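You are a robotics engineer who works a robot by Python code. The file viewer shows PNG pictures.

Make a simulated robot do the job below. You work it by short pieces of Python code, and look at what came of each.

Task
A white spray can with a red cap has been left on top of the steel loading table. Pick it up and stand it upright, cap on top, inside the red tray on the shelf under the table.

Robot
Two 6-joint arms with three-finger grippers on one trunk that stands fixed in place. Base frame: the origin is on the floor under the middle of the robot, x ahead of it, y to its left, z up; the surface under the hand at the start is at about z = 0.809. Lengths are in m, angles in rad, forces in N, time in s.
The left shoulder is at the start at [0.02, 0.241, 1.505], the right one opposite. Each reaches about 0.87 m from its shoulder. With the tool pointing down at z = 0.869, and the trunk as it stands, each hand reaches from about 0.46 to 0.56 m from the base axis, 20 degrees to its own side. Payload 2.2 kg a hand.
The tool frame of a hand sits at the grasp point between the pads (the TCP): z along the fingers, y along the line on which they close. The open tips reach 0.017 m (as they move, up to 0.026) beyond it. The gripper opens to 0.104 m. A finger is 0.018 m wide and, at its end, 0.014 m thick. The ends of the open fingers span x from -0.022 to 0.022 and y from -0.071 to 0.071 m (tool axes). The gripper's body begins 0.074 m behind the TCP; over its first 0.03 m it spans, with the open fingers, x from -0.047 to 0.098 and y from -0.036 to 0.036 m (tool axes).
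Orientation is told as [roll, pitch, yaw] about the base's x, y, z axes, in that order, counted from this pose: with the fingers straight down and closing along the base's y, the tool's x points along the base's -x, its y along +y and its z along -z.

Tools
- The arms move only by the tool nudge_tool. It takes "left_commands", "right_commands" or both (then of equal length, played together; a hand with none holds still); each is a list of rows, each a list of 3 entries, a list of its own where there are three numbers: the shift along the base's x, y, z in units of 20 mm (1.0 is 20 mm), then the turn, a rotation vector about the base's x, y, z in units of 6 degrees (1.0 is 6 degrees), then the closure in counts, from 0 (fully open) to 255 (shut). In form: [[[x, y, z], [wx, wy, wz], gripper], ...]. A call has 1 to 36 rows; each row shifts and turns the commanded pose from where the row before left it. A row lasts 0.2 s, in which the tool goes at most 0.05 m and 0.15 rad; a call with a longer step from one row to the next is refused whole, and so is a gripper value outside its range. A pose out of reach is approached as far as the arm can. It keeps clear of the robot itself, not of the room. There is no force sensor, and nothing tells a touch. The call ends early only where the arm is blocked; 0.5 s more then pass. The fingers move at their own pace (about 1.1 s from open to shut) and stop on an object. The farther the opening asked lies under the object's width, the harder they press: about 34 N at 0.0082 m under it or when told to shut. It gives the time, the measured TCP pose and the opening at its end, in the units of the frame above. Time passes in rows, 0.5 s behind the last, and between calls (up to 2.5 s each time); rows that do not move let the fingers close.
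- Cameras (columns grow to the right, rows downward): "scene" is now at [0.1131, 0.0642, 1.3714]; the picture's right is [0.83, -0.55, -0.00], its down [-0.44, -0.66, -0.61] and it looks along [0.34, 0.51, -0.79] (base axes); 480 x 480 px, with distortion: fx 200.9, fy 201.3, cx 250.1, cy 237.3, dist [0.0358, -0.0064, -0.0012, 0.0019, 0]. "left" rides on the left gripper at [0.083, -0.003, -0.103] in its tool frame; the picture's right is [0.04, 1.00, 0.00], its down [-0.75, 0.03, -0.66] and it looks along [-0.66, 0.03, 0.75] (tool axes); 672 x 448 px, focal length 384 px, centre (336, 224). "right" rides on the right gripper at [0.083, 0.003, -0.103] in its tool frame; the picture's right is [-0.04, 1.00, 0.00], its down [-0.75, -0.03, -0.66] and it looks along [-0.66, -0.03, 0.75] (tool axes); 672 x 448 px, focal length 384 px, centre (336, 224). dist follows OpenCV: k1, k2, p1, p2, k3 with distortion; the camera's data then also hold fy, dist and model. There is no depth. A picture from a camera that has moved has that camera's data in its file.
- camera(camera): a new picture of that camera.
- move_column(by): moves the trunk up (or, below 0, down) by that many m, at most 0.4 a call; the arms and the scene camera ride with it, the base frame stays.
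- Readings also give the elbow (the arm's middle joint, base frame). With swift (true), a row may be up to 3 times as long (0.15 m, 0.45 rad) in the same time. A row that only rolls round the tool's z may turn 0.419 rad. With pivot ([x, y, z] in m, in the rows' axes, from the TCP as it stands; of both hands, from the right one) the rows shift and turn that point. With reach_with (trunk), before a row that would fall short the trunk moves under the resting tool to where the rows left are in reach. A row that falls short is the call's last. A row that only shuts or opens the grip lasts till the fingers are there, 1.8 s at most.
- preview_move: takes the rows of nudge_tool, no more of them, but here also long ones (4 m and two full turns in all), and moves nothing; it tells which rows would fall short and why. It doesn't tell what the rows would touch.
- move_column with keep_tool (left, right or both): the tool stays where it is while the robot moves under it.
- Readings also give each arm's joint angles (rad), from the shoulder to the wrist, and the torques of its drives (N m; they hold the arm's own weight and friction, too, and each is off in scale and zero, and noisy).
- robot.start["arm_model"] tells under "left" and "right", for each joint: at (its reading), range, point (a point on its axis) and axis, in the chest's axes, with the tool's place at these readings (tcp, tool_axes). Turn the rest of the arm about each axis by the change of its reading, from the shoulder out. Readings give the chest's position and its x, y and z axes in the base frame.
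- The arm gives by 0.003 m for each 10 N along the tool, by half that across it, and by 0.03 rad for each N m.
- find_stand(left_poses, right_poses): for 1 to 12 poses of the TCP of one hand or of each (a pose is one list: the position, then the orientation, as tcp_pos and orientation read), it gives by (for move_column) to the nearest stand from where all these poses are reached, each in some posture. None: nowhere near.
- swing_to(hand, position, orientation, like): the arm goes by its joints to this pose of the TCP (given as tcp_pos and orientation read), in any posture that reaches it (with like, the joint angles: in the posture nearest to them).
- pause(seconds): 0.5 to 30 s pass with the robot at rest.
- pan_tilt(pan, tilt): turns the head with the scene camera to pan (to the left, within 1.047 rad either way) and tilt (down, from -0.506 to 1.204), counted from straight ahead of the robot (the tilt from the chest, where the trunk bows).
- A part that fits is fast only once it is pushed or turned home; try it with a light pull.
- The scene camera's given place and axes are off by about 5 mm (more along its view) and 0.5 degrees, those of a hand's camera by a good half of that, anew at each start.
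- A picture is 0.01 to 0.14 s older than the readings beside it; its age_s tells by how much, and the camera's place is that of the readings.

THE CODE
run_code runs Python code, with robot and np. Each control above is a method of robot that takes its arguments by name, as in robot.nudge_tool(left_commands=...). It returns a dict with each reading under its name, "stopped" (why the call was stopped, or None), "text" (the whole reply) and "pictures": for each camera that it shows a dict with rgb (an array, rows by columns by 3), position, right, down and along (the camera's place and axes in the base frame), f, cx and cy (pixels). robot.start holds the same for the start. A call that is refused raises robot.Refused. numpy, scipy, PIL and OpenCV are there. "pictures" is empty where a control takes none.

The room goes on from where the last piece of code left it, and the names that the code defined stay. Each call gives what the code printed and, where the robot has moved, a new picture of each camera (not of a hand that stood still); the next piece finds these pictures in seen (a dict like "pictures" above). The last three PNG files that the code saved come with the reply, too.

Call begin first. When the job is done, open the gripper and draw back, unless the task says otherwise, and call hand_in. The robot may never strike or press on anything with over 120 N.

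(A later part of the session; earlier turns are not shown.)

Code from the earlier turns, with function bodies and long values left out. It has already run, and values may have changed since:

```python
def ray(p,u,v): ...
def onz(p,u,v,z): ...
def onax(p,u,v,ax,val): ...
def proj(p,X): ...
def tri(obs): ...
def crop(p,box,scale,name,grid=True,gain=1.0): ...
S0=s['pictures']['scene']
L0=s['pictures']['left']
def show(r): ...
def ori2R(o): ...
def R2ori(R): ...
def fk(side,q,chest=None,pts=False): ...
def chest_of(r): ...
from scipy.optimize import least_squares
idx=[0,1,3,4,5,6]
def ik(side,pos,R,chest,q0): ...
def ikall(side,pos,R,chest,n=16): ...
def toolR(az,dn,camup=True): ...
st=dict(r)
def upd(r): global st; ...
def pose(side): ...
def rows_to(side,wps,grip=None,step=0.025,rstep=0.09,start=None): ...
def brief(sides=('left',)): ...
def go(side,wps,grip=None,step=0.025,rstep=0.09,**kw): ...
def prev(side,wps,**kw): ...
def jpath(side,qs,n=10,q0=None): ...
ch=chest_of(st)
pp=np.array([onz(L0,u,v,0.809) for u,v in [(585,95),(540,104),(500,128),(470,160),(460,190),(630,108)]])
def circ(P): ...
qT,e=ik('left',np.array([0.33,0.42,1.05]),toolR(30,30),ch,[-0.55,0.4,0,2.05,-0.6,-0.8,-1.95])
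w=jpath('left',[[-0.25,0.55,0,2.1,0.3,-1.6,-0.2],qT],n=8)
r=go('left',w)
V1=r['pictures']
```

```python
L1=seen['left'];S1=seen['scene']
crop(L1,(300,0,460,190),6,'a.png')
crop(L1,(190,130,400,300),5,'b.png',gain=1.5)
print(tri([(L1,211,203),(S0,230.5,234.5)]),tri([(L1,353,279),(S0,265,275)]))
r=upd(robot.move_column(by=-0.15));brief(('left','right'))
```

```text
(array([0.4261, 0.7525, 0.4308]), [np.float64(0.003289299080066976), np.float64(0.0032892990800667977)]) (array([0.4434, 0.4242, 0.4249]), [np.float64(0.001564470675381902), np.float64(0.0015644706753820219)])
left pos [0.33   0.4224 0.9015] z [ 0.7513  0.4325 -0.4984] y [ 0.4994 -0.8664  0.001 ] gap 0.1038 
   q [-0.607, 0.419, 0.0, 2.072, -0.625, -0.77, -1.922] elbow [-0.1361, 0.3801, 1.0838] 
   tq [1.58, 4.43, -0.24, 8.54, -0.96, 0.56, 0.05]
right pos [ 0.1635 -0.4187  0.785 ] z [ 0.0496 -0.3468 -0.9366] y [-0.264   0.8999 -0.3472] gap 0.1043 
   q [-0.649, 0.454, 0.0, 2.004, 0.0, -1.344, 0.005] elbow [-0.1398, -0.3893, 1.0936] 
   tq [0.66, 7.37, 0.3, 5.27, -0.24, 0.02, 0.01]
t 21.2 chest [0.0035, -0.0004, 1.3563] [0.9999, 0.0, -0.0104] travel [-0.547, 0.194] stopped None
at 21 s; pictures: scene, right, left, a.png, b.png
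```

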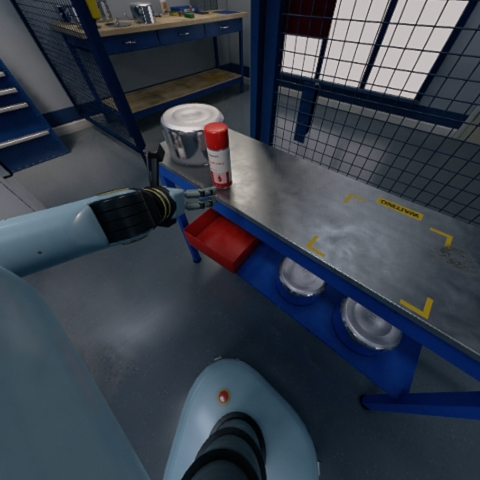

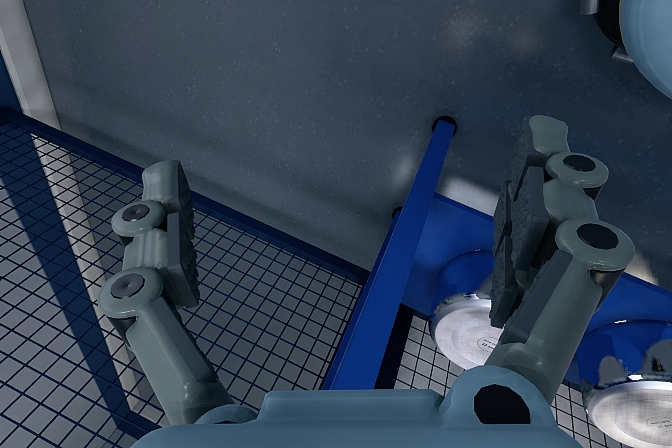

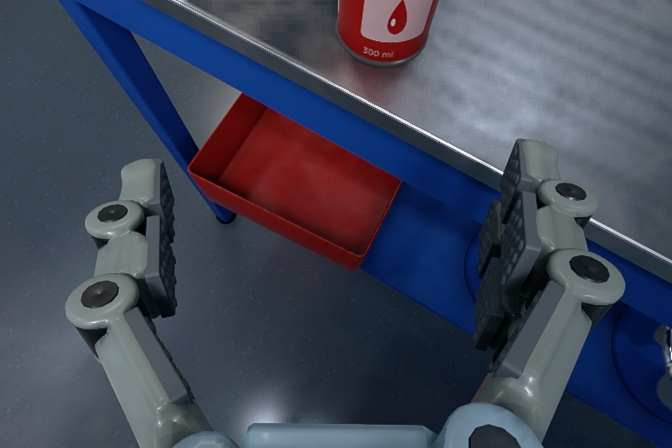

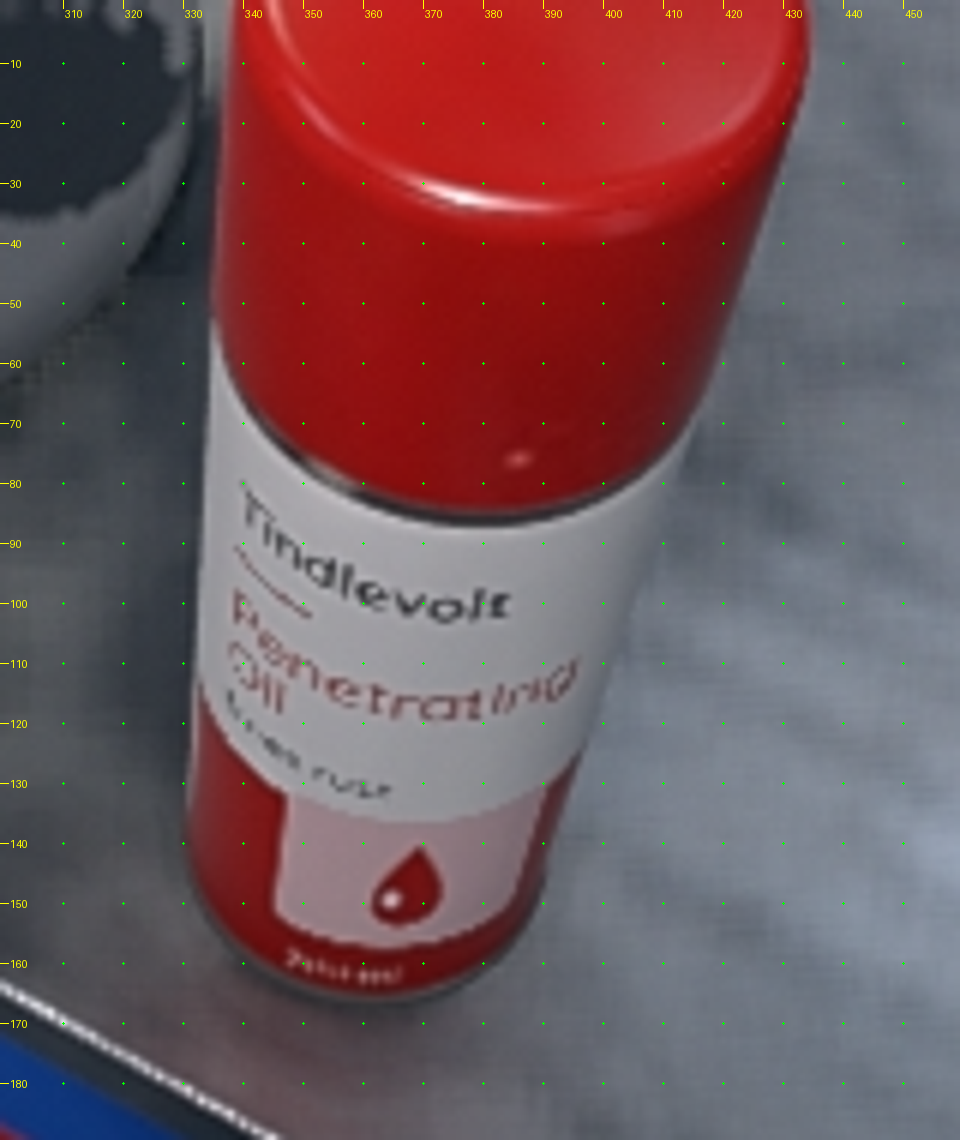

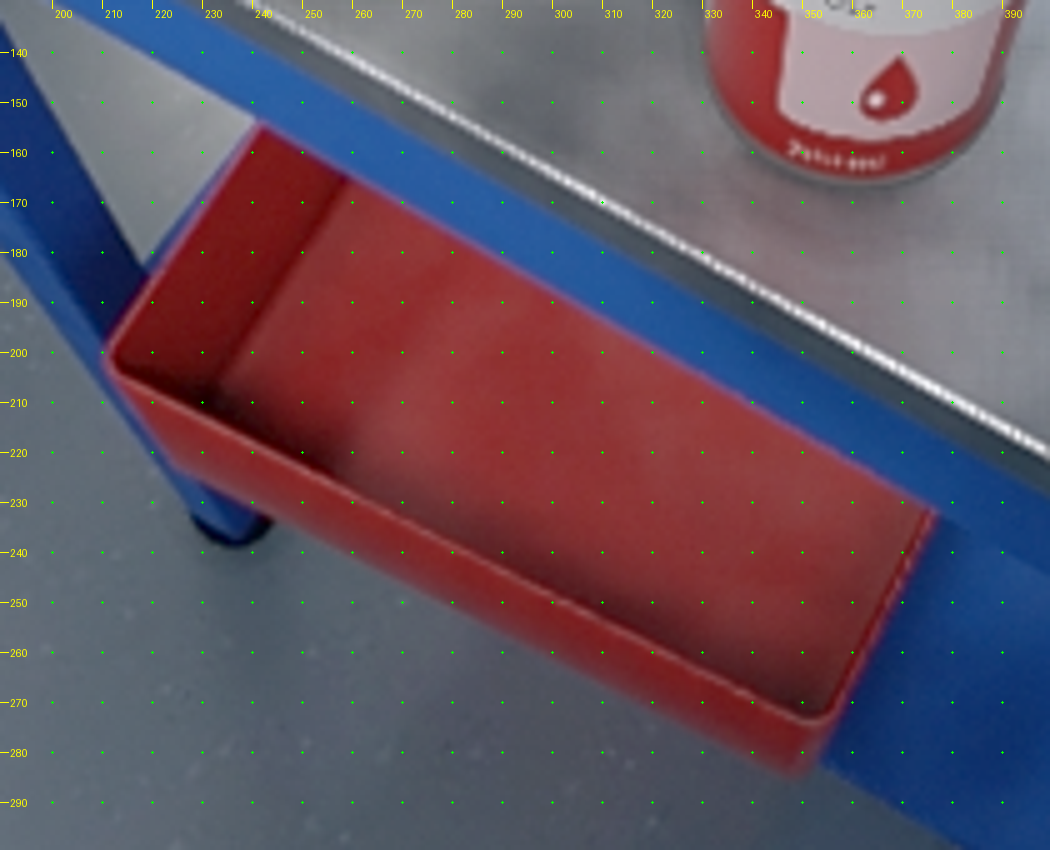

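```python
L2=seen['left'];S2=seen['scene']
r=upd(robot.move_column(by=-0.2));brief(('left','right'))
```

```text
left pos [0.3289 0.4212 0.7017] z [ 0.7509  0.4332 -0.4984] y [ 0.5002 -0.8659  0.001 ] gap 0.1038 
   q [-0.597, 0.436, 0.0, 2.1, -0.668, -0.764, -1.859] elbow [-0.1312, 0.3868, 0.8946] 
   tq [0.49, 4.32, -0.22, 8.32, -0.97, 0.43, 0.07]
right pos [ 0.1632 -0.4188  0.5851] z [ 0.0496 -0.3468 -0.9366] y [-0.264   0.8999 -0.3472] gap 0.1043 
   q [-0.634, 0.466, 0.0, 2.025, -0.007, -1.312, 0.035] elbow [-0.1357, -0.3953, 0.9066] 
   tq [-0.29, 7.34, 0.33, 5.26, -0.16, -0.19, 0.0]
t 24.2 chest [0.0215, 0.0001, 1.1569] [0.9965, 0.0, -0.0839] travel [-0.347, 0.394] stopped None
at 24 s; pictures: scene, right, left
```

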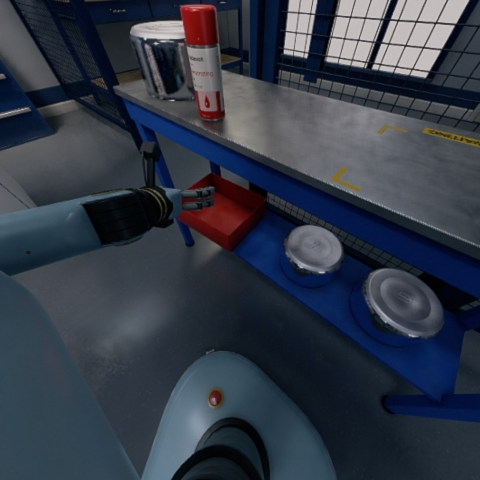

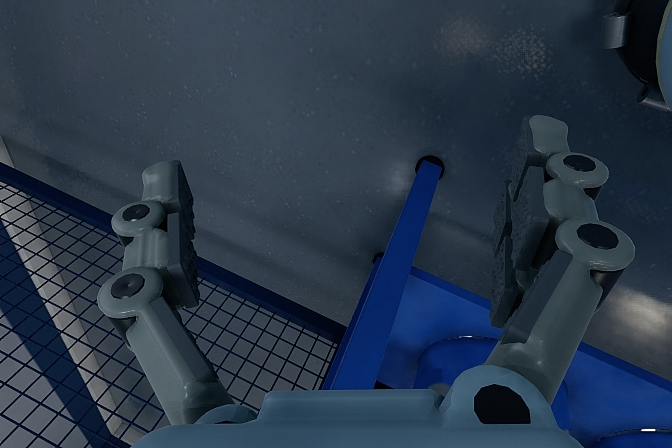

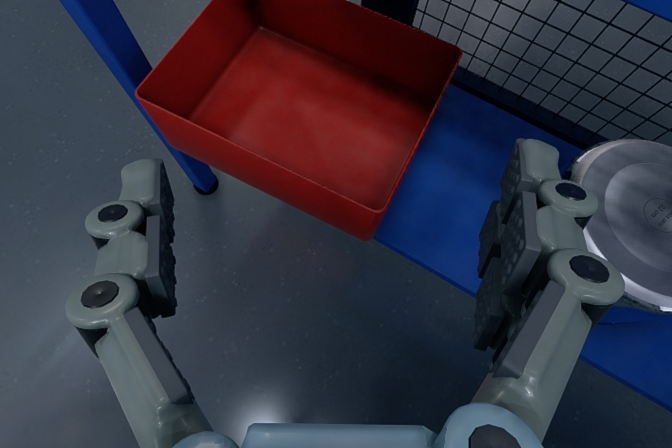

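```python
L3=seen['left'];S3=seen['scene']
crop(L3,(120,0,480,260),3.5,'a.png',gain=1.6)
crop(L2,(170,70,420,290),4.5,'b.png',gain=1.6)
crop(S3,(100,0,300,270),5,'c.png',gain=1.6)
r=upd(robot.move_column(by=-0.15));brief(('left','right'))
```

```text
left pos [0.3302 0.4222 0.5495] z [ 0.7496  0.4355 -0.4984] y [ 0.5028 -0.8644  0.001 ] gap 0.1038 
   q [-0.571, 0.459, 0.0, 2.138, -0.745, -0.757, -1.754] elbow [-0.1183, 0.3921, 0.7669] 
   tq [-1.01, 4.09, -0.38, 8.01, -0.98, 0.3, 0.06]
right pos [ 0.1643 -0.4187  0.4357] z [ 0.0465 -0.3466 -0.9369] y [-0.2621  0.9008 -0.3462] gap 0.1043 
   q [-0.606, 0.494, 0.0, 2.059, -0.017, -1.262, 0.091] elbow [-0.1262, -0.4035, 0.7736] 
   tq [-1.59, 6.38, 0.29, 5.42, -0.18, -0.37, 0.03]
t 26.6 chest [0.0549, -0.0001, 1.0085] [0.9776, 0.0, -0.2107] travel [-0.197, 0.544] stopped None
at 27 s; pictures: scene, right, left, a.png, b.png, c.png
```

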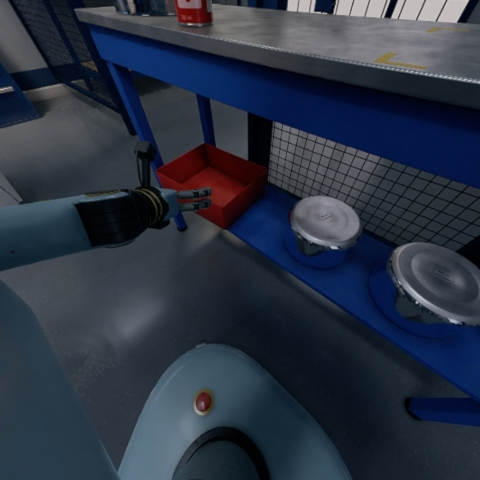

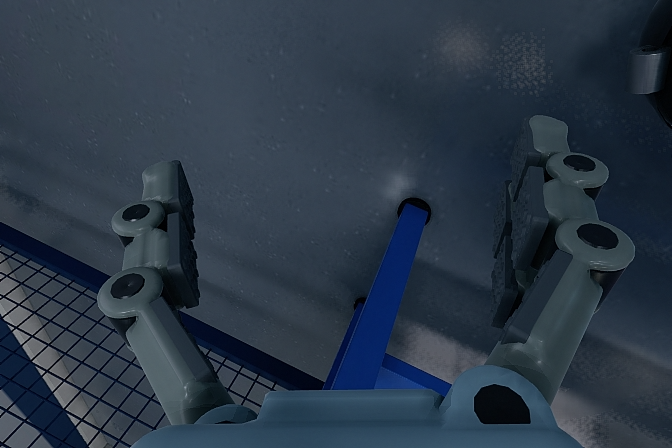

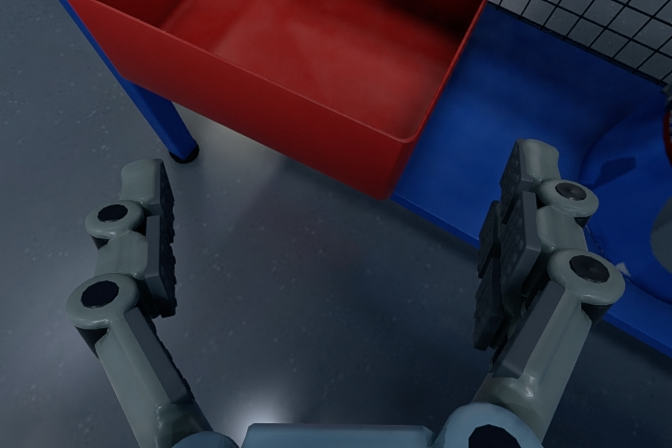

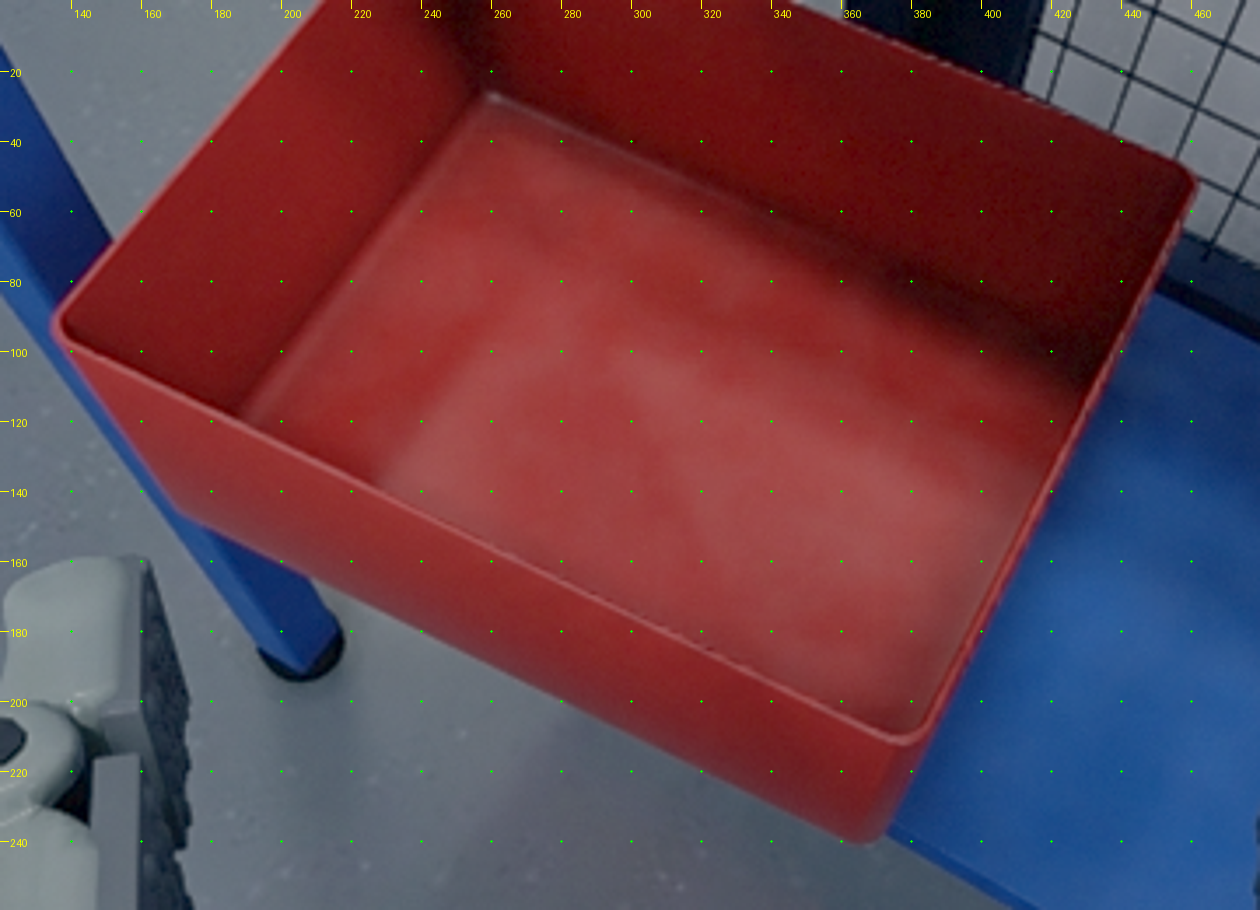

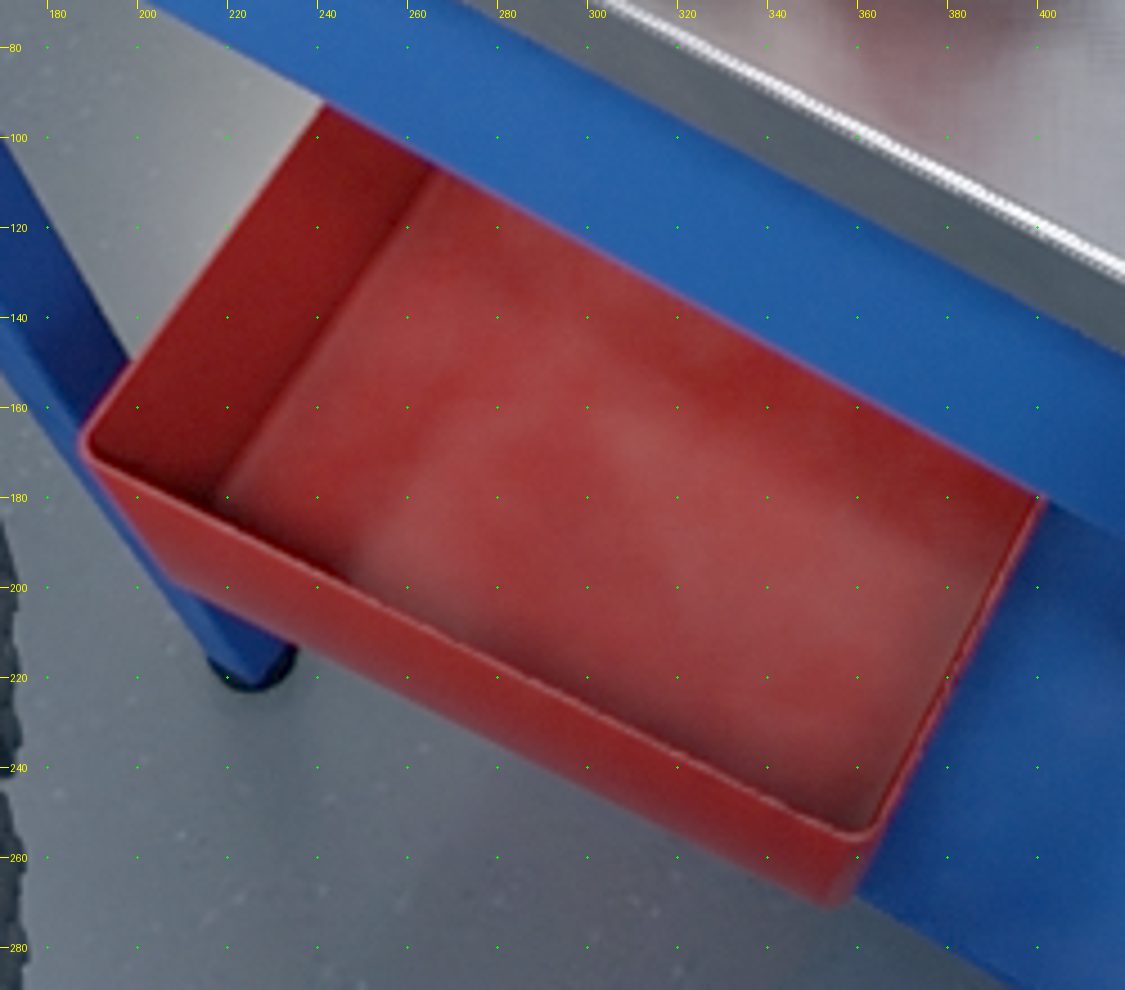

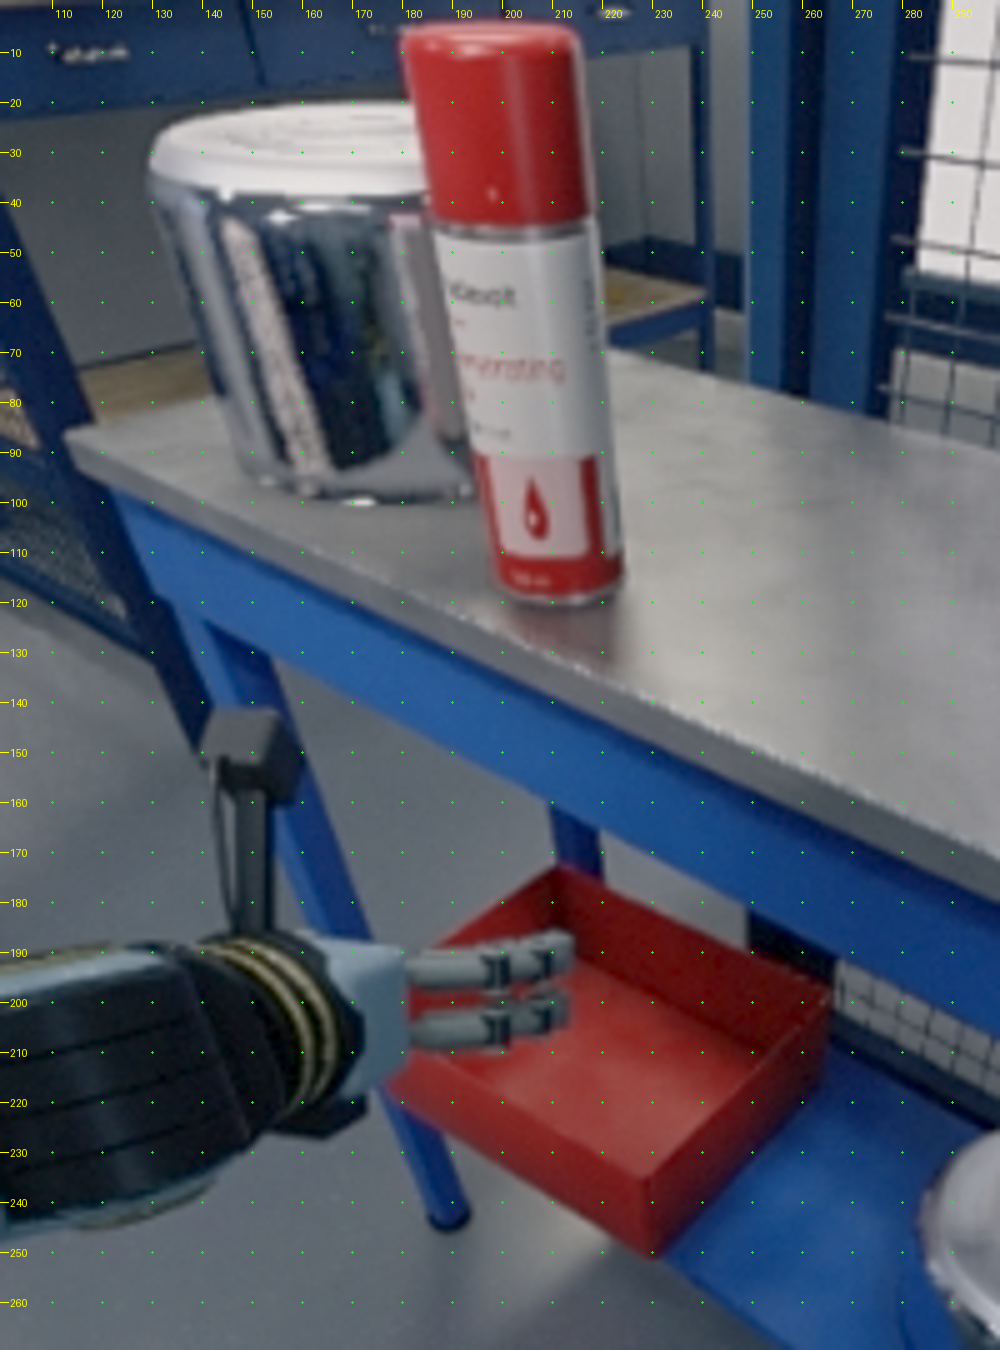

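```python
L4=seen['left'];S4=seen['scene']
crop(L4,(330,90,450,220),7,'a.png',gain=1.6)
crop(S4,(60,0,300,250),4.5,'b.png',gain=1.7)
print('rim FR',tri([(L1,353,274),(L2,360.5,255.5),(L3,380,211),(L4,410,141)]))
print('rim FR +scene',tri([(L1,353,274),(L2,360.5,255.5),(L3,380,211),(L4,410,141),(S3,229,234)]))
print('bot FR',tri([(L1,349,284),(L2,354.5,270),(L3,367,240),(L4,383,199)]))
print('bot FR +scene',tri([(L1,349,284),(L2,354.5,270),(L3,367,240),(L4,383,199),(S3,229.5,251)]))
print('rim FL',tri([(L1,211,202),(L2,187.5,168),(L3,135.5,93)]))
print('bot FL',tri([(L1,225,222),(L2,208,199),(L3,171,145),(L4,124,77)]))
print('rim BR',tri([(L3,460,50),(S3,265,198)]))
print('floor BL',tri([(L3,260,27),(S3,214,194)]))
```

```text
rim FR (array([0.4508, 0.4269, 0.4244]), [np.float64(0.002885900218710225), np.float64(0.00047992623829395877), np.float64(0.0005433966076693489), np.float64(0.0028028018653665295)])
rim FR +scene (array([0.4532, 0.4267, 0.4213]), [np.float64(0.00375379141164798), np.float64(0.001868766963659218), np.float64(0.0010192387879285891), np.float64(0.0022381259331773306), np.float64(0.004793423496826916)])
bot FR (array([0.4521, 0.4287, 0.306 ]), [np.float64(0.0018854874774408145), np.float64(0.0004567132565115307), np.float64(0.0005458843649624249), np.float64(0.0013497586929593032)])
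bot FR +scene (array([0.4508, 0.4286, 0.3108]), [np.float64(0.0018810405824611018), np.float64(0.0005901769490376381), np.float64(0.0008007801648143109), np.float64(0.0015010640235026296), np.float64(0.0006080161566196559)])
rim FL (array([0.4289, 0.7612, 0.4183]), [np.float64(0.0015811113225614282), np.float64(0.0011311524124515675), np.float64(0.00045636073473785324)])
bot FL (array([0.4259, 0.7553, 0.3031]), [np.float64(0.0024678242020288875), np.float64(0.0030121950263687675), np.float64(0.0013217440968090956), np.float64(0.0024694582593224727)])
rim BR (array([0.714 , 0.4477, 0.418 ]), [np.float64(0.0005525496123785331), np.float64(0.0005525496123784047)])
floor BL (array([0.7121, 0.8027, 0.2617]), [np.float64(0.006795304177786394), np.float64(0.006795304177786339)])
at 27 s; pictures: a.png, b.png
```

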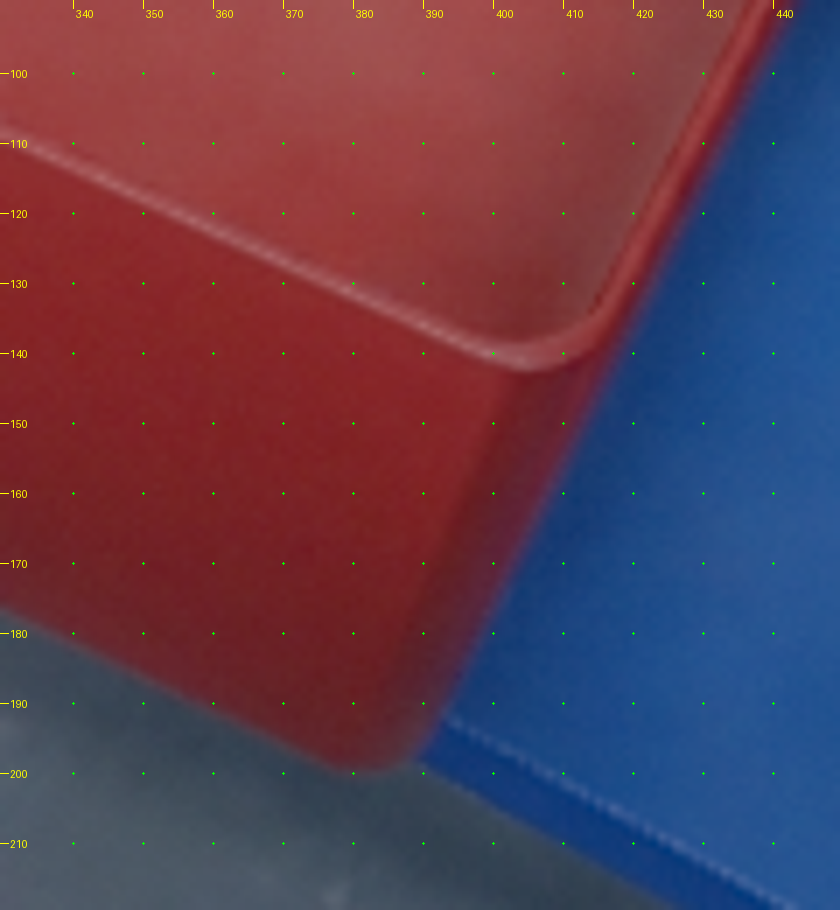

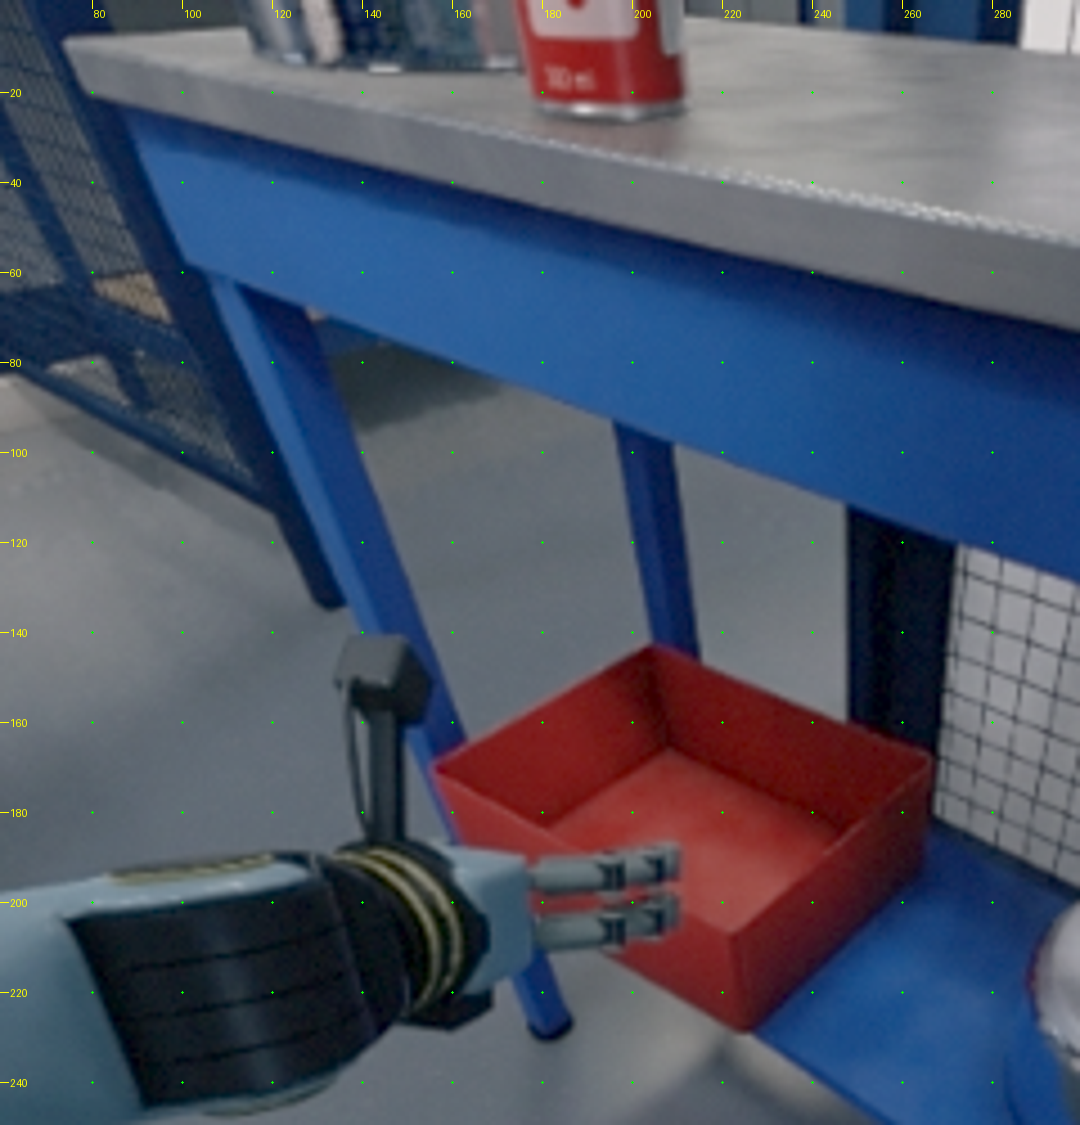

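```python
def fitline(obs,x0):
    # line parallel to y at (x,z)
    def f(v):
        e=[]
        for p,u,w_ in obs:
            o,d=ray(p,u,w_);n=np.cross(d,[0,1,0]);n/=np.linalg.norm(n)
            e.append((np.array([v[0],0,v[1]])-o)@n)
        return e
    o=least_squares(f,x0);return o.x,np.round(o.fun,4)
print('apron bottom',fitline([(S4,101,58),(S4,197,93),(S4,248,111),(S4,298,128),(S3,130,118),(S3,210,161),(S3,250,182),(S3,299,206),(L2,206,70),(L2,242,92),(L2,402,180),(L1,241,153),(L1,377,231)],[0.45,0.7]))
print('top edge',fitline([(S4,74,9),(S4,200,35),(S4,280,50),(S3,112,86),(S3,215,132),(S3,280,163),(L2,310,71),(L2,400,119),(L1,310,170),(L1,380,209),(L0,336,50.5),(L0,600,63)],[0.45,0.8]))
# can fit: silhouette tangents
sil=[(L1,336,30),(L1,332.5,100),(L1,331,135),(L1,428,30),(L1,404,100),(L1,392,135),(L0,363.5,140),(L0,369,200),(L0,421,110),(L0,445,170),(S3,183,20),(S3,197,105),(S3,217,25),(S3,223.5,100),(L2,338,10),(L2,436,5)]
def f(v,obs):
    e=[]
    for p,u,w_ in obs:
        o,d=ray(p,u,w_);n=np.cross(d,[0,0,1]);n/=np.linalg.norm(n)
        e.append(abs((np.array([v[0],v[1],0])-o)@n)-v[2])
    return e
o=least_squares(f,[0.5,0.48,0.03],args=(sil,));print('can',o.x,np.round(o.fun,4))
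def oncyl(p,u,v,c,rad):
    o,d=ray(p,u,v);oc=o[:2]-c;a=d[:2]@d[:2];b=oc@d[:2];cc=oc@oc-rad**2
    t=(-b-np.sqrt(b*b-a*cc))/a;return o+t*d
c=o.x[:2];rad=o.x[2]
for nm,ob in dict(base=[(L1,360,166),(L2,382,67),(S3,211,120),(L0,388,80.5)],seam=[(L1,378,85),(S3,203,45),(L0,402,140)],top=[(L1,385,35),(S3,198,8),(L0,408,176)]).items():
    print(nm,[oncyl(*x,c,rad)[2].round(4) for x in ob])
print('base circle',circ(np.array([onz(L2,u,v,0.809) for u,v in[(337,28),(345,50),(382,67),(410,60),(428,38)]])))
# camera housing in tool frame from scene pic S4 (plane y_tool=0)
p,R=pose('left')
for uv in [(140,141),(150,141),(155,150),(134,150),(160,229),(169,222),(152,187),(130,190),(100,189),(130,235),(92,246),(177,192),(177,211)]:
    o_,d=ray(S4,*uv);t=((p-o_)@R[:,1])/(d@R[:,1]);X=o_+t*d;print(uv,R.T@(X-p),X-p)
```

```text
apron bottom (array([0.4486, 0.7198]), array([-0.0004,  0.0001,  0.0002,  0.0001, -0.0009,  0.001 ,  0.0012,
       -0.0012, -0.0015,  0.0004,  0.0007,  0.0003, -0.0001]))
top edge (array([0.4418, 0.8059]), array([-0.0014,  0.0008,  0.0013, -0.0021, -0.0021,  0.0023,  0.0002,
        0.0008,  0.0017,  0.0011, -0.0008, -0.0018]))
can [0.5033 0.4829 0.0323] [ 0.0013  0.0018  0.0019  0.     -0.0011 -0.0019  0.0009  0.002  -0.0016
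 -0.0012 -0.0024  0.0006 -0.0003 -0.0007 -0.0005  0.0011]
base [np.float64(0.8018), np.float64(0.8011), np.float64(0.8079), np.float64(0.8033)]
seam [np.float64(0.933), np.float64(0.9366), np.float64(0.9322)]
top [np.float64(0.9807), np.float64(0.9815), np.float64(0.9836)]
base circle (array([0.4982, 0.4793]), np.float64(0.03284676949004758))
(140, 141) [ 0.1043 -0.     -0.1268] [-0.0502 -0.029   0.1536]
(150, 141) [ 0.1062 -0.     -0.1002] [-0.0293 -0.0169  0.142 ]
(155, 150) [ 0.0926 -0.     -0.0879] [-0.026  -0.015   0.1241]
(134, 150) [ 0.0906 -0.     -0.1439] [-0.0689 -0.0399  0.1502]
(160, 229) [-0.0561 -0.     -0.0959] [-0.096  -0.0559 -0.0008]
(169, 222) [-0.052  -0.     -0.0599] [-0.0672 -0.0391 -0.0152]
(152, 187) [ 0.0301 -0.     -0.1083] [-0.0683 -0.0396  0.0801]
(130, 190) [ 0.0327 -0.     -0.1653] [-0.1098 -0.0638  0.1107]
(100, 189) [ 0.0415 -0.     -0.2189] [-0.1462 -0.0849  0.145 ]
(130, 235) [-0.0377 -0.     -0.1799] [-0.151  -0.0878  0.057 ]
(92, 246) [-0.0275 -0.     -0.2477] [-0.1975 -0.1148  0.0996]
(177, 192) [ 0.0071  0.     -0.0164] [-0.0092 -0.0053  0.0143]
(177, 211) [-0.0365 -0.     -0.0215] [-0.0318 -0.0185 -0.0209]
at 27 s; pictures: none, as the robot has not moved
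```

```python
r=upd(robot.move_column(by=-0.1));brief(('left','right'))
chLow=chest_of(st)
q=st['left_joint angles']
for az in (15,25):
  for P,dn in (([0.33,0.47,0.55],15),([0.45,0.52,0.55],15),([0.53,0.56,0.53],25),([0.59,0.58,0.48],35),([0.59,0.58,0.415],35)):
    q,e=ik('left',np.array(P),toolR(az,dn),chLow,q);print(az,P,dn,q,round(e,4))
```

```text
left pos [0.3304 0.4216 0.45  ] z [ 0.75    0.4307 -0.5019] y [ 0.4985 -0.8669  0.001 ] gap 0.1038 
   q [-0.552, 0.497, 0.0, 2.183, -0.824, -0.764, -1.641] elbow [-0.1102, 0.4056, 0.6853] 
   tq [-2.09, 3.51, -0.24, 7.61, -0.98, 0.16, 0.03]
right pos [ 0.1649 -0.4177  0.3359] z [ 0.046  -0.3458 -0.9372] y [-0.2642  0.9005 -0.3453] gap 0.1043 
   q [-0.578, 0.518, 0.0, 2.096, -0.038, -1.213, 0.148] elbow [-0.1113, -0.4125, 0.6924] 
   tq [-2.52, 6.35, 0.26, 4.8, -0.24, -0.36, 0.02]
t 28.4 chest [0.0862, 0.0006, 0.9062] [0.9423, 0.0, -0.3347] travel [-0.097, 0.644] stopped None
15 [0.33, 0.47, 0.55] 15 [-1.1381  1.571   0.      2.23   -1.1478 -1.4583 -0.6618] 0.003
15 [0.45, 0.52, 0.55] 15 [-0.8889  1.7474  0.      2.0341 -0.8927 -1.2399 -0.5363] 0.0
15 [0.53, 0.56, 0.53] 25 [-0.8804  2.0189  0.      1.8092 -0.6606 -0.9792 -0.3272] 0.0
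15 [0.59, 0.58, 0.48] 35 [-1.0734  2.3093  0.      1.4977 -0.5741 -0.7475 -0.0009] 0.0
15 [0.59, 0.58, 0.415] 35 [-1.1519  2.3597  0.      1.4582 -0.5496 -0.7342  0.0462] 0.0408
25 [0.33, 0.47, 0.55] 15 [-1.1519  1.6859  0.      2.3112 -0.9321 -1.6455 -0.6457] 0.0127
25 [0.45, 0.52, 0.55] 15 [-1.0246  2.0355  0.      2.0831 -0.5659 -1.5501 -0.3912] 0.0
25 [0.53, 0.56, 0.53] 25 [-0.9239  2.1497  0.      1.8563 -0.3861 -1.1234 -0.3084] 0.0
25 [0.59, 0.58, 0.48] 35 [-1.072   2.3782  0.      1.5409 -0.2772 -0.79   -0.0798] 0.0
25 [0.59, 0.58, 0.415] 35 [-1.1519  2.4223  0.      1.4888 -0.2734 -0.758  -0.0156] 0.0395
at 28 s; pictures: scene, right, left
```

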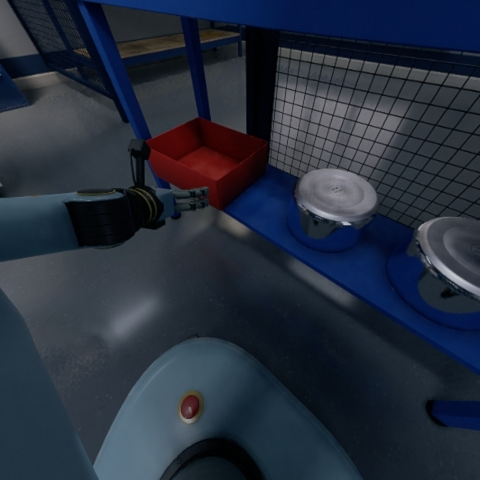

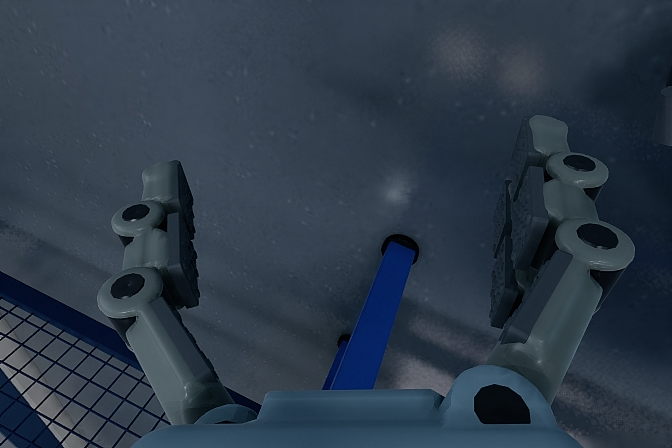

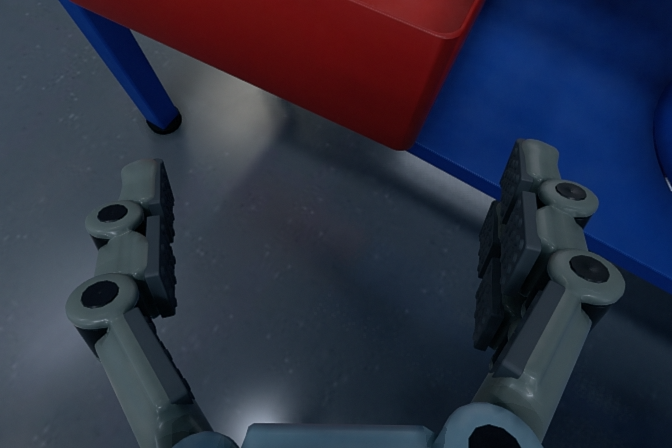

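```python
L5=seen['left'];S5=seen['scene']
print('rim FR',tri([(L1,353,274),(L2,360.5,255.5),(L3,380,211),(L4,409,140.5),(L5,455,37)]))
print('bot FR',tri([(L1,349,284),(L2,354.5,270),(L3,367,240),(L4,383,199.5),(L5,405,150)]))
crop(S5,(130,100,290,220),7,'a.png',gain=1.7)
TR=np.array([[0.449,0.425],[0.714,0.444],[0.691,0.779],[0.426,0.761]]);RIM=0.422;FLO=0.31
def dwall(P):
    out=[]
    for i in range(4):
        a,b=TR[i],TR[(i+1)%4];t=np.clip((P[:,:2]-a)@(b-a)/((b-a)@(b-a)),0,1)
        dh=np.maximum(np.linalg.norm(P[:,:2]-a-t[:,None]*(b-a),axis=1)-0.003,0)
        out.append(np.hypot(dh,np.maximum(P[:,2]-RIM,0)))
    return np.min(out,0)
def dbox(P,lo,hi): return np.linalg.norm(np.maximum(np.maximum(np.array(lo)-P,P-np.array(hi)),0),axis=1)
def dtable(P): return np.minimum.reduce([dbox(P,[0.448,-0.4,0.72],[0.8,0.85,0.8]),dbox(P,[0.439,-0.4,0.785],[0.8,0.86,0.809]),dbox(P,[0.448,0.79,0],[0.5,0.85,0.8])])
def boxpts(lo,hi,n=6):
    g=np.meshgrid(*[np.linspace(a,b,n) for a,b in zip(lo,hi)]);return np.stack([x.ravel() for x in g],1)
th=np.linspace(0,2*np.pi,24,endpoint=False)
def cylpts(r_,z0,z1,n=8): return np.array([[r_*np.cos(t),r_*np.sin(t),z] for t in th for z in np.linspace(z0,z1,n)])
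HAND=np.vstack([boxpts([-0.022,-0.075,-0.074],[0.022,0.075,0.026]),boxpts([-0.056,-0.04,-0.115],[0.04,0.04,-0.074]),cylpts(0.045,-0.21,-0.11),boxpts([0.065,-0.025,-0.14],[0.106,0.025,-0.088])])
GH=0.105;DN=35
def canpts(dn=DN,gh=GH):
    Rg=toolR(0,dn);return (cylpts(0.0325,-gh,0.178-gh)+[0.004,0,0])@Rg
CAN=canpts()
def clear(q,chest):
    p,R,J=fk('left',q,chest,True)
    H=HAND@R.T+p;C=CAN@R.T+p
    arm=np.vstack([np.linspace(J[3],J[4],4),np.linspace(J[4],J[5],8),np.linspace(J[1],J[3],8)])
    return dict(can_wall=dwall(C).min(),hand_wall=dwall(H).min(),hand_tab=dtable(H).min(),can_tab=dtable(C).min(),arm_tab=dtable(arm).min()-0.06,arm_wall=dwall(arm).min()-0.06)
def evalpath(W,chest,q,n=4):
    W=np.array(W,float)
    for a,b in zip(W[:-1],W[1:]):
        for t in np.linspace(0,1,n+1)[(0 if a is W[0] else 1):]:
            v=a+(b-a)*t;q,e=ik('left',v[:3],toolR(v[3],v[4]),chest,q)
            print(np.round(v,3),np.round(q[idx],2),round(e,3),np.round(list(clear(q,chest).values()),3))
WIN=[[0.33,0.42,0.45,30,30],[0.33,0.42,0.56,30,20],[0.45,0.49,0.56,30,15],[0.51,0.53,0.545,30,15],[0.56,0.56,0.50,28,25],[0.59,0.58,0.46,25,35],[0.59,0.58,0.415,25,35]]
evalpath(WIN,chLow,st['left_joint angles'])
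```

```text
rim FR (array([0.4512, 0.4264, 0.4234]), [np.float64(0.0034404929435265085), np.float64(0.0010381666590796505), np.float64(1.9056921401776283e-05), np.float64(0.001460281540557984), np.float64(0.003071508714914992)])
bot FR (array([0.4518, 0.428 , 0.3071]), [np.float64(0.002570892026024607), np.float64(0.000553616500728662), np.float64(0.0006714351775776567), np.float64(0.0009359718806224069), np.float64(0.0025580175663213697)])
[ 0.33   0.42   0.478 30.    27.5  ] [-0.58  0.52  2.25 -0.87 -0.81 -1.61] 0.0 [0.068 0.091 0.169 0.189 0.256 0.273]
[ 0.33   0.42   0.505 30.    25.   ] [-0.62  0.58  2.32 -0.9  -0.87 -1.56] 0.0 [0.064 0.103 0.158 0.166 0.251 0.286]
[ 0.33   0.42   0.533 30.    22.5  ] [-0.66  0.64  2.38 -0.93 -0.94 -1.52] 0.0 [0.062 0.119 0.151 0.146 0.247 0.299]
[ 0.33  0.42  0.56 30.   20.  ] [-0.7   0.72  2.44 -0.96 -1.02 -1.47] 0.0 [0.072 0.139 0.149 0.128 0.244 0.312]
[ 0.36   0.438  0.56  30.    18.75 ] [-0.61  0.81  2.39 -0.89 -1.05 -1.45] 0.0 [0.051 0.12  0.122 0.108 0.218 0.283]
[ 0.39   0.455  0.56  30.    17.5  ] [-0.52  0.86  2.33 -0.83 -1.05 -1.44] 0.0 [0.04  0.111 0.096 0.091 0.192 0.255]
[ 0.42   0.472  0.56  30.    16.25 ] [-0.43  0.89  2.26 -0.78 -1.01 -1.44] 0.0 [0.031 0.11  0.071 0.081 0.168 0.228]
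[ 0.45  0.49  0.56 30.   15.  ] [-0.33  0.88  2.17 -0.74 -0.96 -1.47] 0.0 [0.031 0.11  0.05  0.079 0.145 0.202]
[ 0.465  0.5    0.556 30.    15.   ] [-0.28  0.88  2.12 -0.71 -0.92 -1.49] 0.0 [0.035 0.105 0.044 0.083 0.134 0.188]
[ 0.48   0.51   0.552 30.    15.   ] [-0.22  0.86  2.07 -0.68 -0.88 -1.52] 0.0 [0.045 0.098 0.042 0.086 0.124 0.175]
[ 0.495  0.52   0.549 30.    15.   ] [-0.16  0.84  2.01 -0.66 -0.84 -1.55] 0.0 [0.058 0.092 0.041 0.09  0.115 0.163]
[ 0.51   0.53   0.545 30.    15.   ] [-0.11  0.83  1.95 -0.64 -0.79 -1.58] 0.0 [0.072 0.088 0.04  0.094 0.107 0.151]
[ 0.522  0.538  0.534 29.5   17.5  ] [-0.06  0.81  1.9  -0.55 -0.75 -1.66] 0.0 [0.077 0.081 0.043 0.106 0.099 0.141]
[ 0.535  0.545  0.522 29.    20.   ] [-0.    0.8   1.84 -0.46 -0.71 -1.75] 0.0 [0.083 0.073 0.05  0.118 0.092 0.132]
[ 0.548  0.552  0.511 28.5   22.5  ] [ 0.05  0.78  1.78 -0.36 -0.67 -1.86] 0.0 [0.092 0.066 0.057 0.13  0.087 0.124]
[ 0.56  0.56  0.5  28.   25.  ] [ 0.11  0.76  1.71 -0.25 -0.64 -1.98] 0.0 [0.091 0.061 0.065 0.142 0.083 0.116]
[ 0.568  0.565  0.49  27.25  27.5  ] [ 0.15  0.76  1.66 -0.15 -0.62 -2.08] 0.0 [0.087 0.058 0.071 0.153 0.08  0.111]
[ 0.575  0.57   0.48  26.5   30.   ] [ 0.2   0.75  1.6  -0.04 -0.61 -2.2 ] 0.0 [0.083 0.057 0.078 0.164 0.079 0.107]
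[ 0.582  0.575  0.47  25.75  32.5  ] [ 0.24  0.73  1.55  0.06 -0.6  -2.32] 0.0 [0.079 0.056 0.085 0.175 0.079 0.103]
[ 0.59  0.58  0.46 25.   35.  ] [ 0.29  0.72  1.48  0.17 -0.61 -2.44] 0.0 [0.075 0.056 0.093 0.187 0.079 0.1  ]
[ 0.59   0.58   0.449 25.    35.   ] [ 0.3   0.7   1.45  0.15 -0.58 -2.45] 0.0 [0.075 0.047 0.104 0.196 0.09  0.089]
[ 0.59   0.58   0.438 25.    35.   ] [ 0.31  0.68  1.41  0.14 -0.55 -2.47] 0.0 [0.075 0.038 0.115 0.196 0.102 0.077]
[ 0.59   0.58   0.426 25.    35.   ] [ 0.32  0.65  1.37  0.13 -0.52 -2.48] 0.0 [0.075 0.029 0.127 0.196 0.113 0.066]
[ 0.59   0.58   0.415 25.    35.   ] [ 0.33  0.63  1.33  0.12 -0.49 -2.49] 0.0 [0.075 0.021 0.138 0.196 0.123 0.055]
at 28 s; pictures: a.png
```

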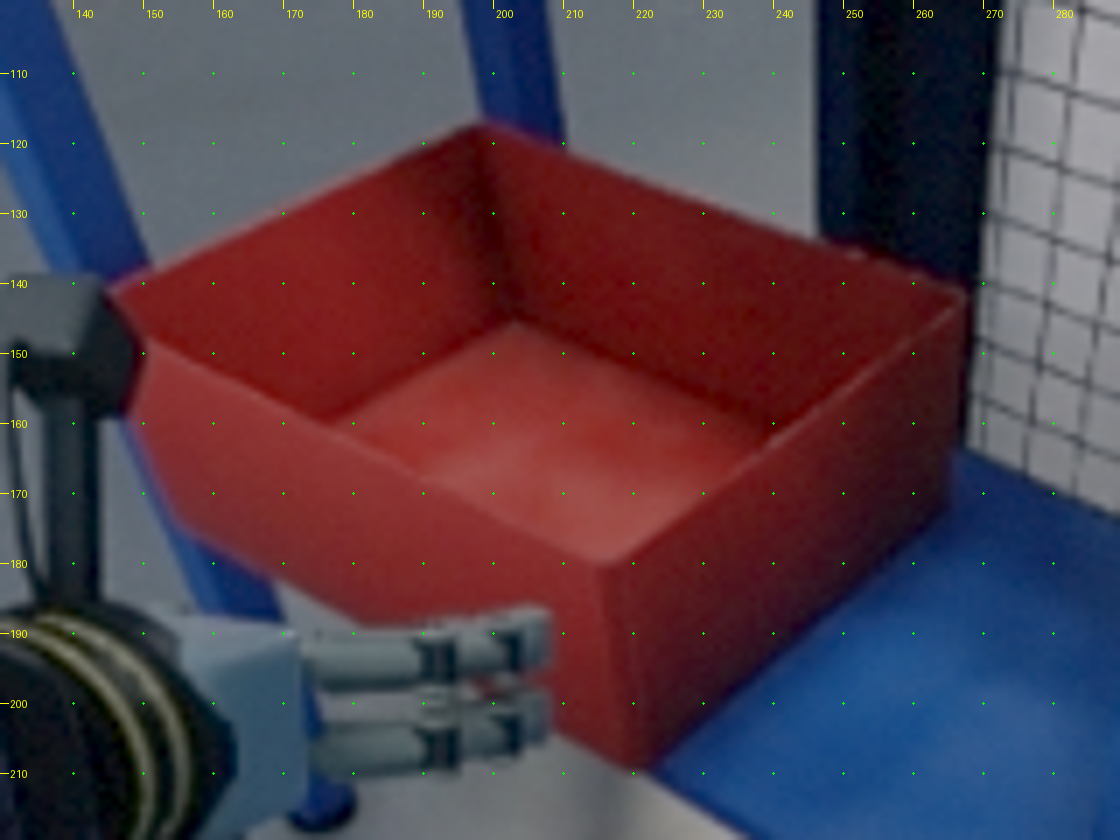

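```python
def W2(W,n=3):
    W=np.array(W,float);out=[(W[0,:3],toolR(*W[0,3:]))]
    for a,b in zip(W[:-1],W[1:]):
        for t in np.linspace(0,1,n+1)[1:]:
            v=a+(b-a)*t;out.append((v[:3],toolR(v[3],v[4])))
    return out
WIN=[[0.33,0.42,0.56,30,22],[0.45,0.49,0.562,30,15],[0.51,0.53,0.547,30,15],[0.565,0.565,0.50,28,25],[0.605,0.59,0.465,25,35],[0.605,0.59,0.415,25,35]]
prev('left',W2(WIN,1))
r=go('left',W2(WIN[:2],2),step=0.02);brief()
```

```text
16 every row is in reach
left pos [0.4503 0.4899 0.563 ] z [ 0.8356  0.4846 -0.2588] y [ 0.5018 -0.865   0.0005] gap 0.1038 
   q [-0.337, 0.906, 0.0, 2.187, -0.731, -0.981, -1.456] elbow [-0.0044, 0.5133, 0.7115] 
   tq [2.48, 9.01, -0.27, 6.86, -1.26, -0.32, 0.06]
t 31.5 chest [0.0863, 0.0006, 0.9062] [0.9423, 0.0, -0.3348] travel [-0.097, 0.644] stopped None
at 32 s; pictures: scene, left
```

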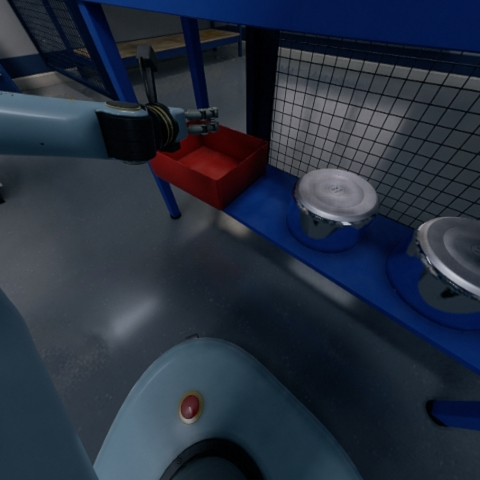

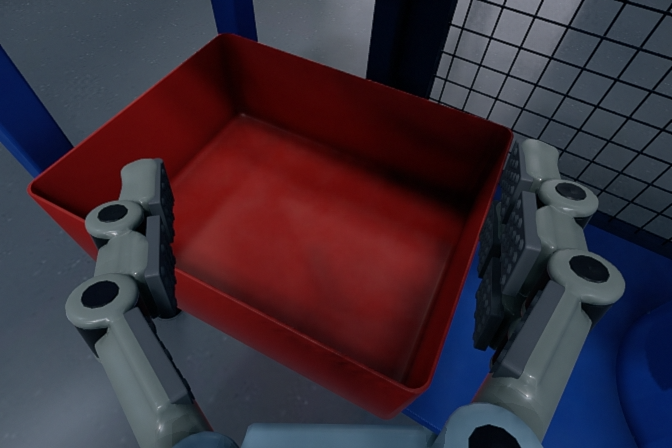

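```python
L6=seen['left'];S6=seen['scene']
crop(L6,(180,20,540,260),3.3,'a.png',gain=1.8)
crop(L6,(340,320,460,430),7,'b.png',gain=1.8)
print('rim FR',tri([(L2,360.5,255.5),(L3,380,211),(L4,409,140.5),(L5,455,37),(L6,421,391)]))
print('bot FR',tri([(L2,354.5,270),(L3,367,240),(L4,383,199.5),(L5,405,150),(L6,388,418)]))
print('rim FL',tri([(L2,187.5,168),(L3,135.5,93),(L6,29,189)]))
print('rim BR',tri([(L3,460,50),(L6,512,131),(S5,267,141)]))
print('rim BL',tri([(L6,223,34),(S5,198,117),(S4,205,143)]))
print('floor BL',tri([(L3,260,27),(L6,243,114)]),tri([(L3,260,27),(L6,243,114),(S5,203,145.5)]))
r=go('left',W2(WIN[1:3],2),step=0.012);brief()
```

```text
rim FR (array([0.4513, 0.4255, 0.4236]), [np.float64(0.0020044238350123123), np.float64(0.000993155367454596), np.float64(0.0005365018644894843), np.float64(0.0021118785597326922), np.float64(0.000505755267539561)])
bot FR (array([0.4508, 0.4272, 0.3092]), [np.float64(0.0013859320624277417), np.float64(0.0011097441231451705), np.float64(0.00038095378247513813), np.float64(0.001885969878918185), np.float64(0.0006017199722367888)])
rim FL (array([0.4298, 0.7625, 0.4156]), [np.float64(0.0008577906122935061), np.float64(0.0007364253387227866), np.float64(0.001377466070574022)])
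rim BR (array([0.7116, 0.4451, 0.421 ]), [np.float64(0.002469039747143341), np.float64(0.0014872470720739789), np.float64(0.0014130050636194133)])
rim BL (array([0.706 , 0.7919, 0.4076]), [np.float64(0.0032141225859581876), np.float64(0.002387982673972747), np.float64(0.003182632414624899)])
floor BL (array([0.7019, 0.7872, 0.2879]), [np.float64(0.0013468593758393572), np.float64(0.0013468593758394717)]) (array([0.6893, 0.774 , 0.3046]), [np.float64(0.0022389871553036666), np.float64(0.0012879289979232356), np.float64(0.0014883337614900489)])
left pos [0.5093 0.5297 0.5463] z [ 0.8397  0.4779 -0.2578] y [ 0.4949 -0.8689  0.001 ] gap 0.1038 
   q [-0.122, 0.843, 0.0, 1.965, -0.641, -0.798, -1.564] elbow [0.0311, 0.4995, 0.6822] 
   tq [5.12, 10.2, -0.3, 6.1, -1.09, -0.01, 0.05]
t 33.7 chest [0.0863, 0.0006, 0.9062] [0.9423, 0.0, -0.3348] travel [-0.097, 0.644] stopped None
at 34 s; pictures: scene, left, a.png, b.png
```

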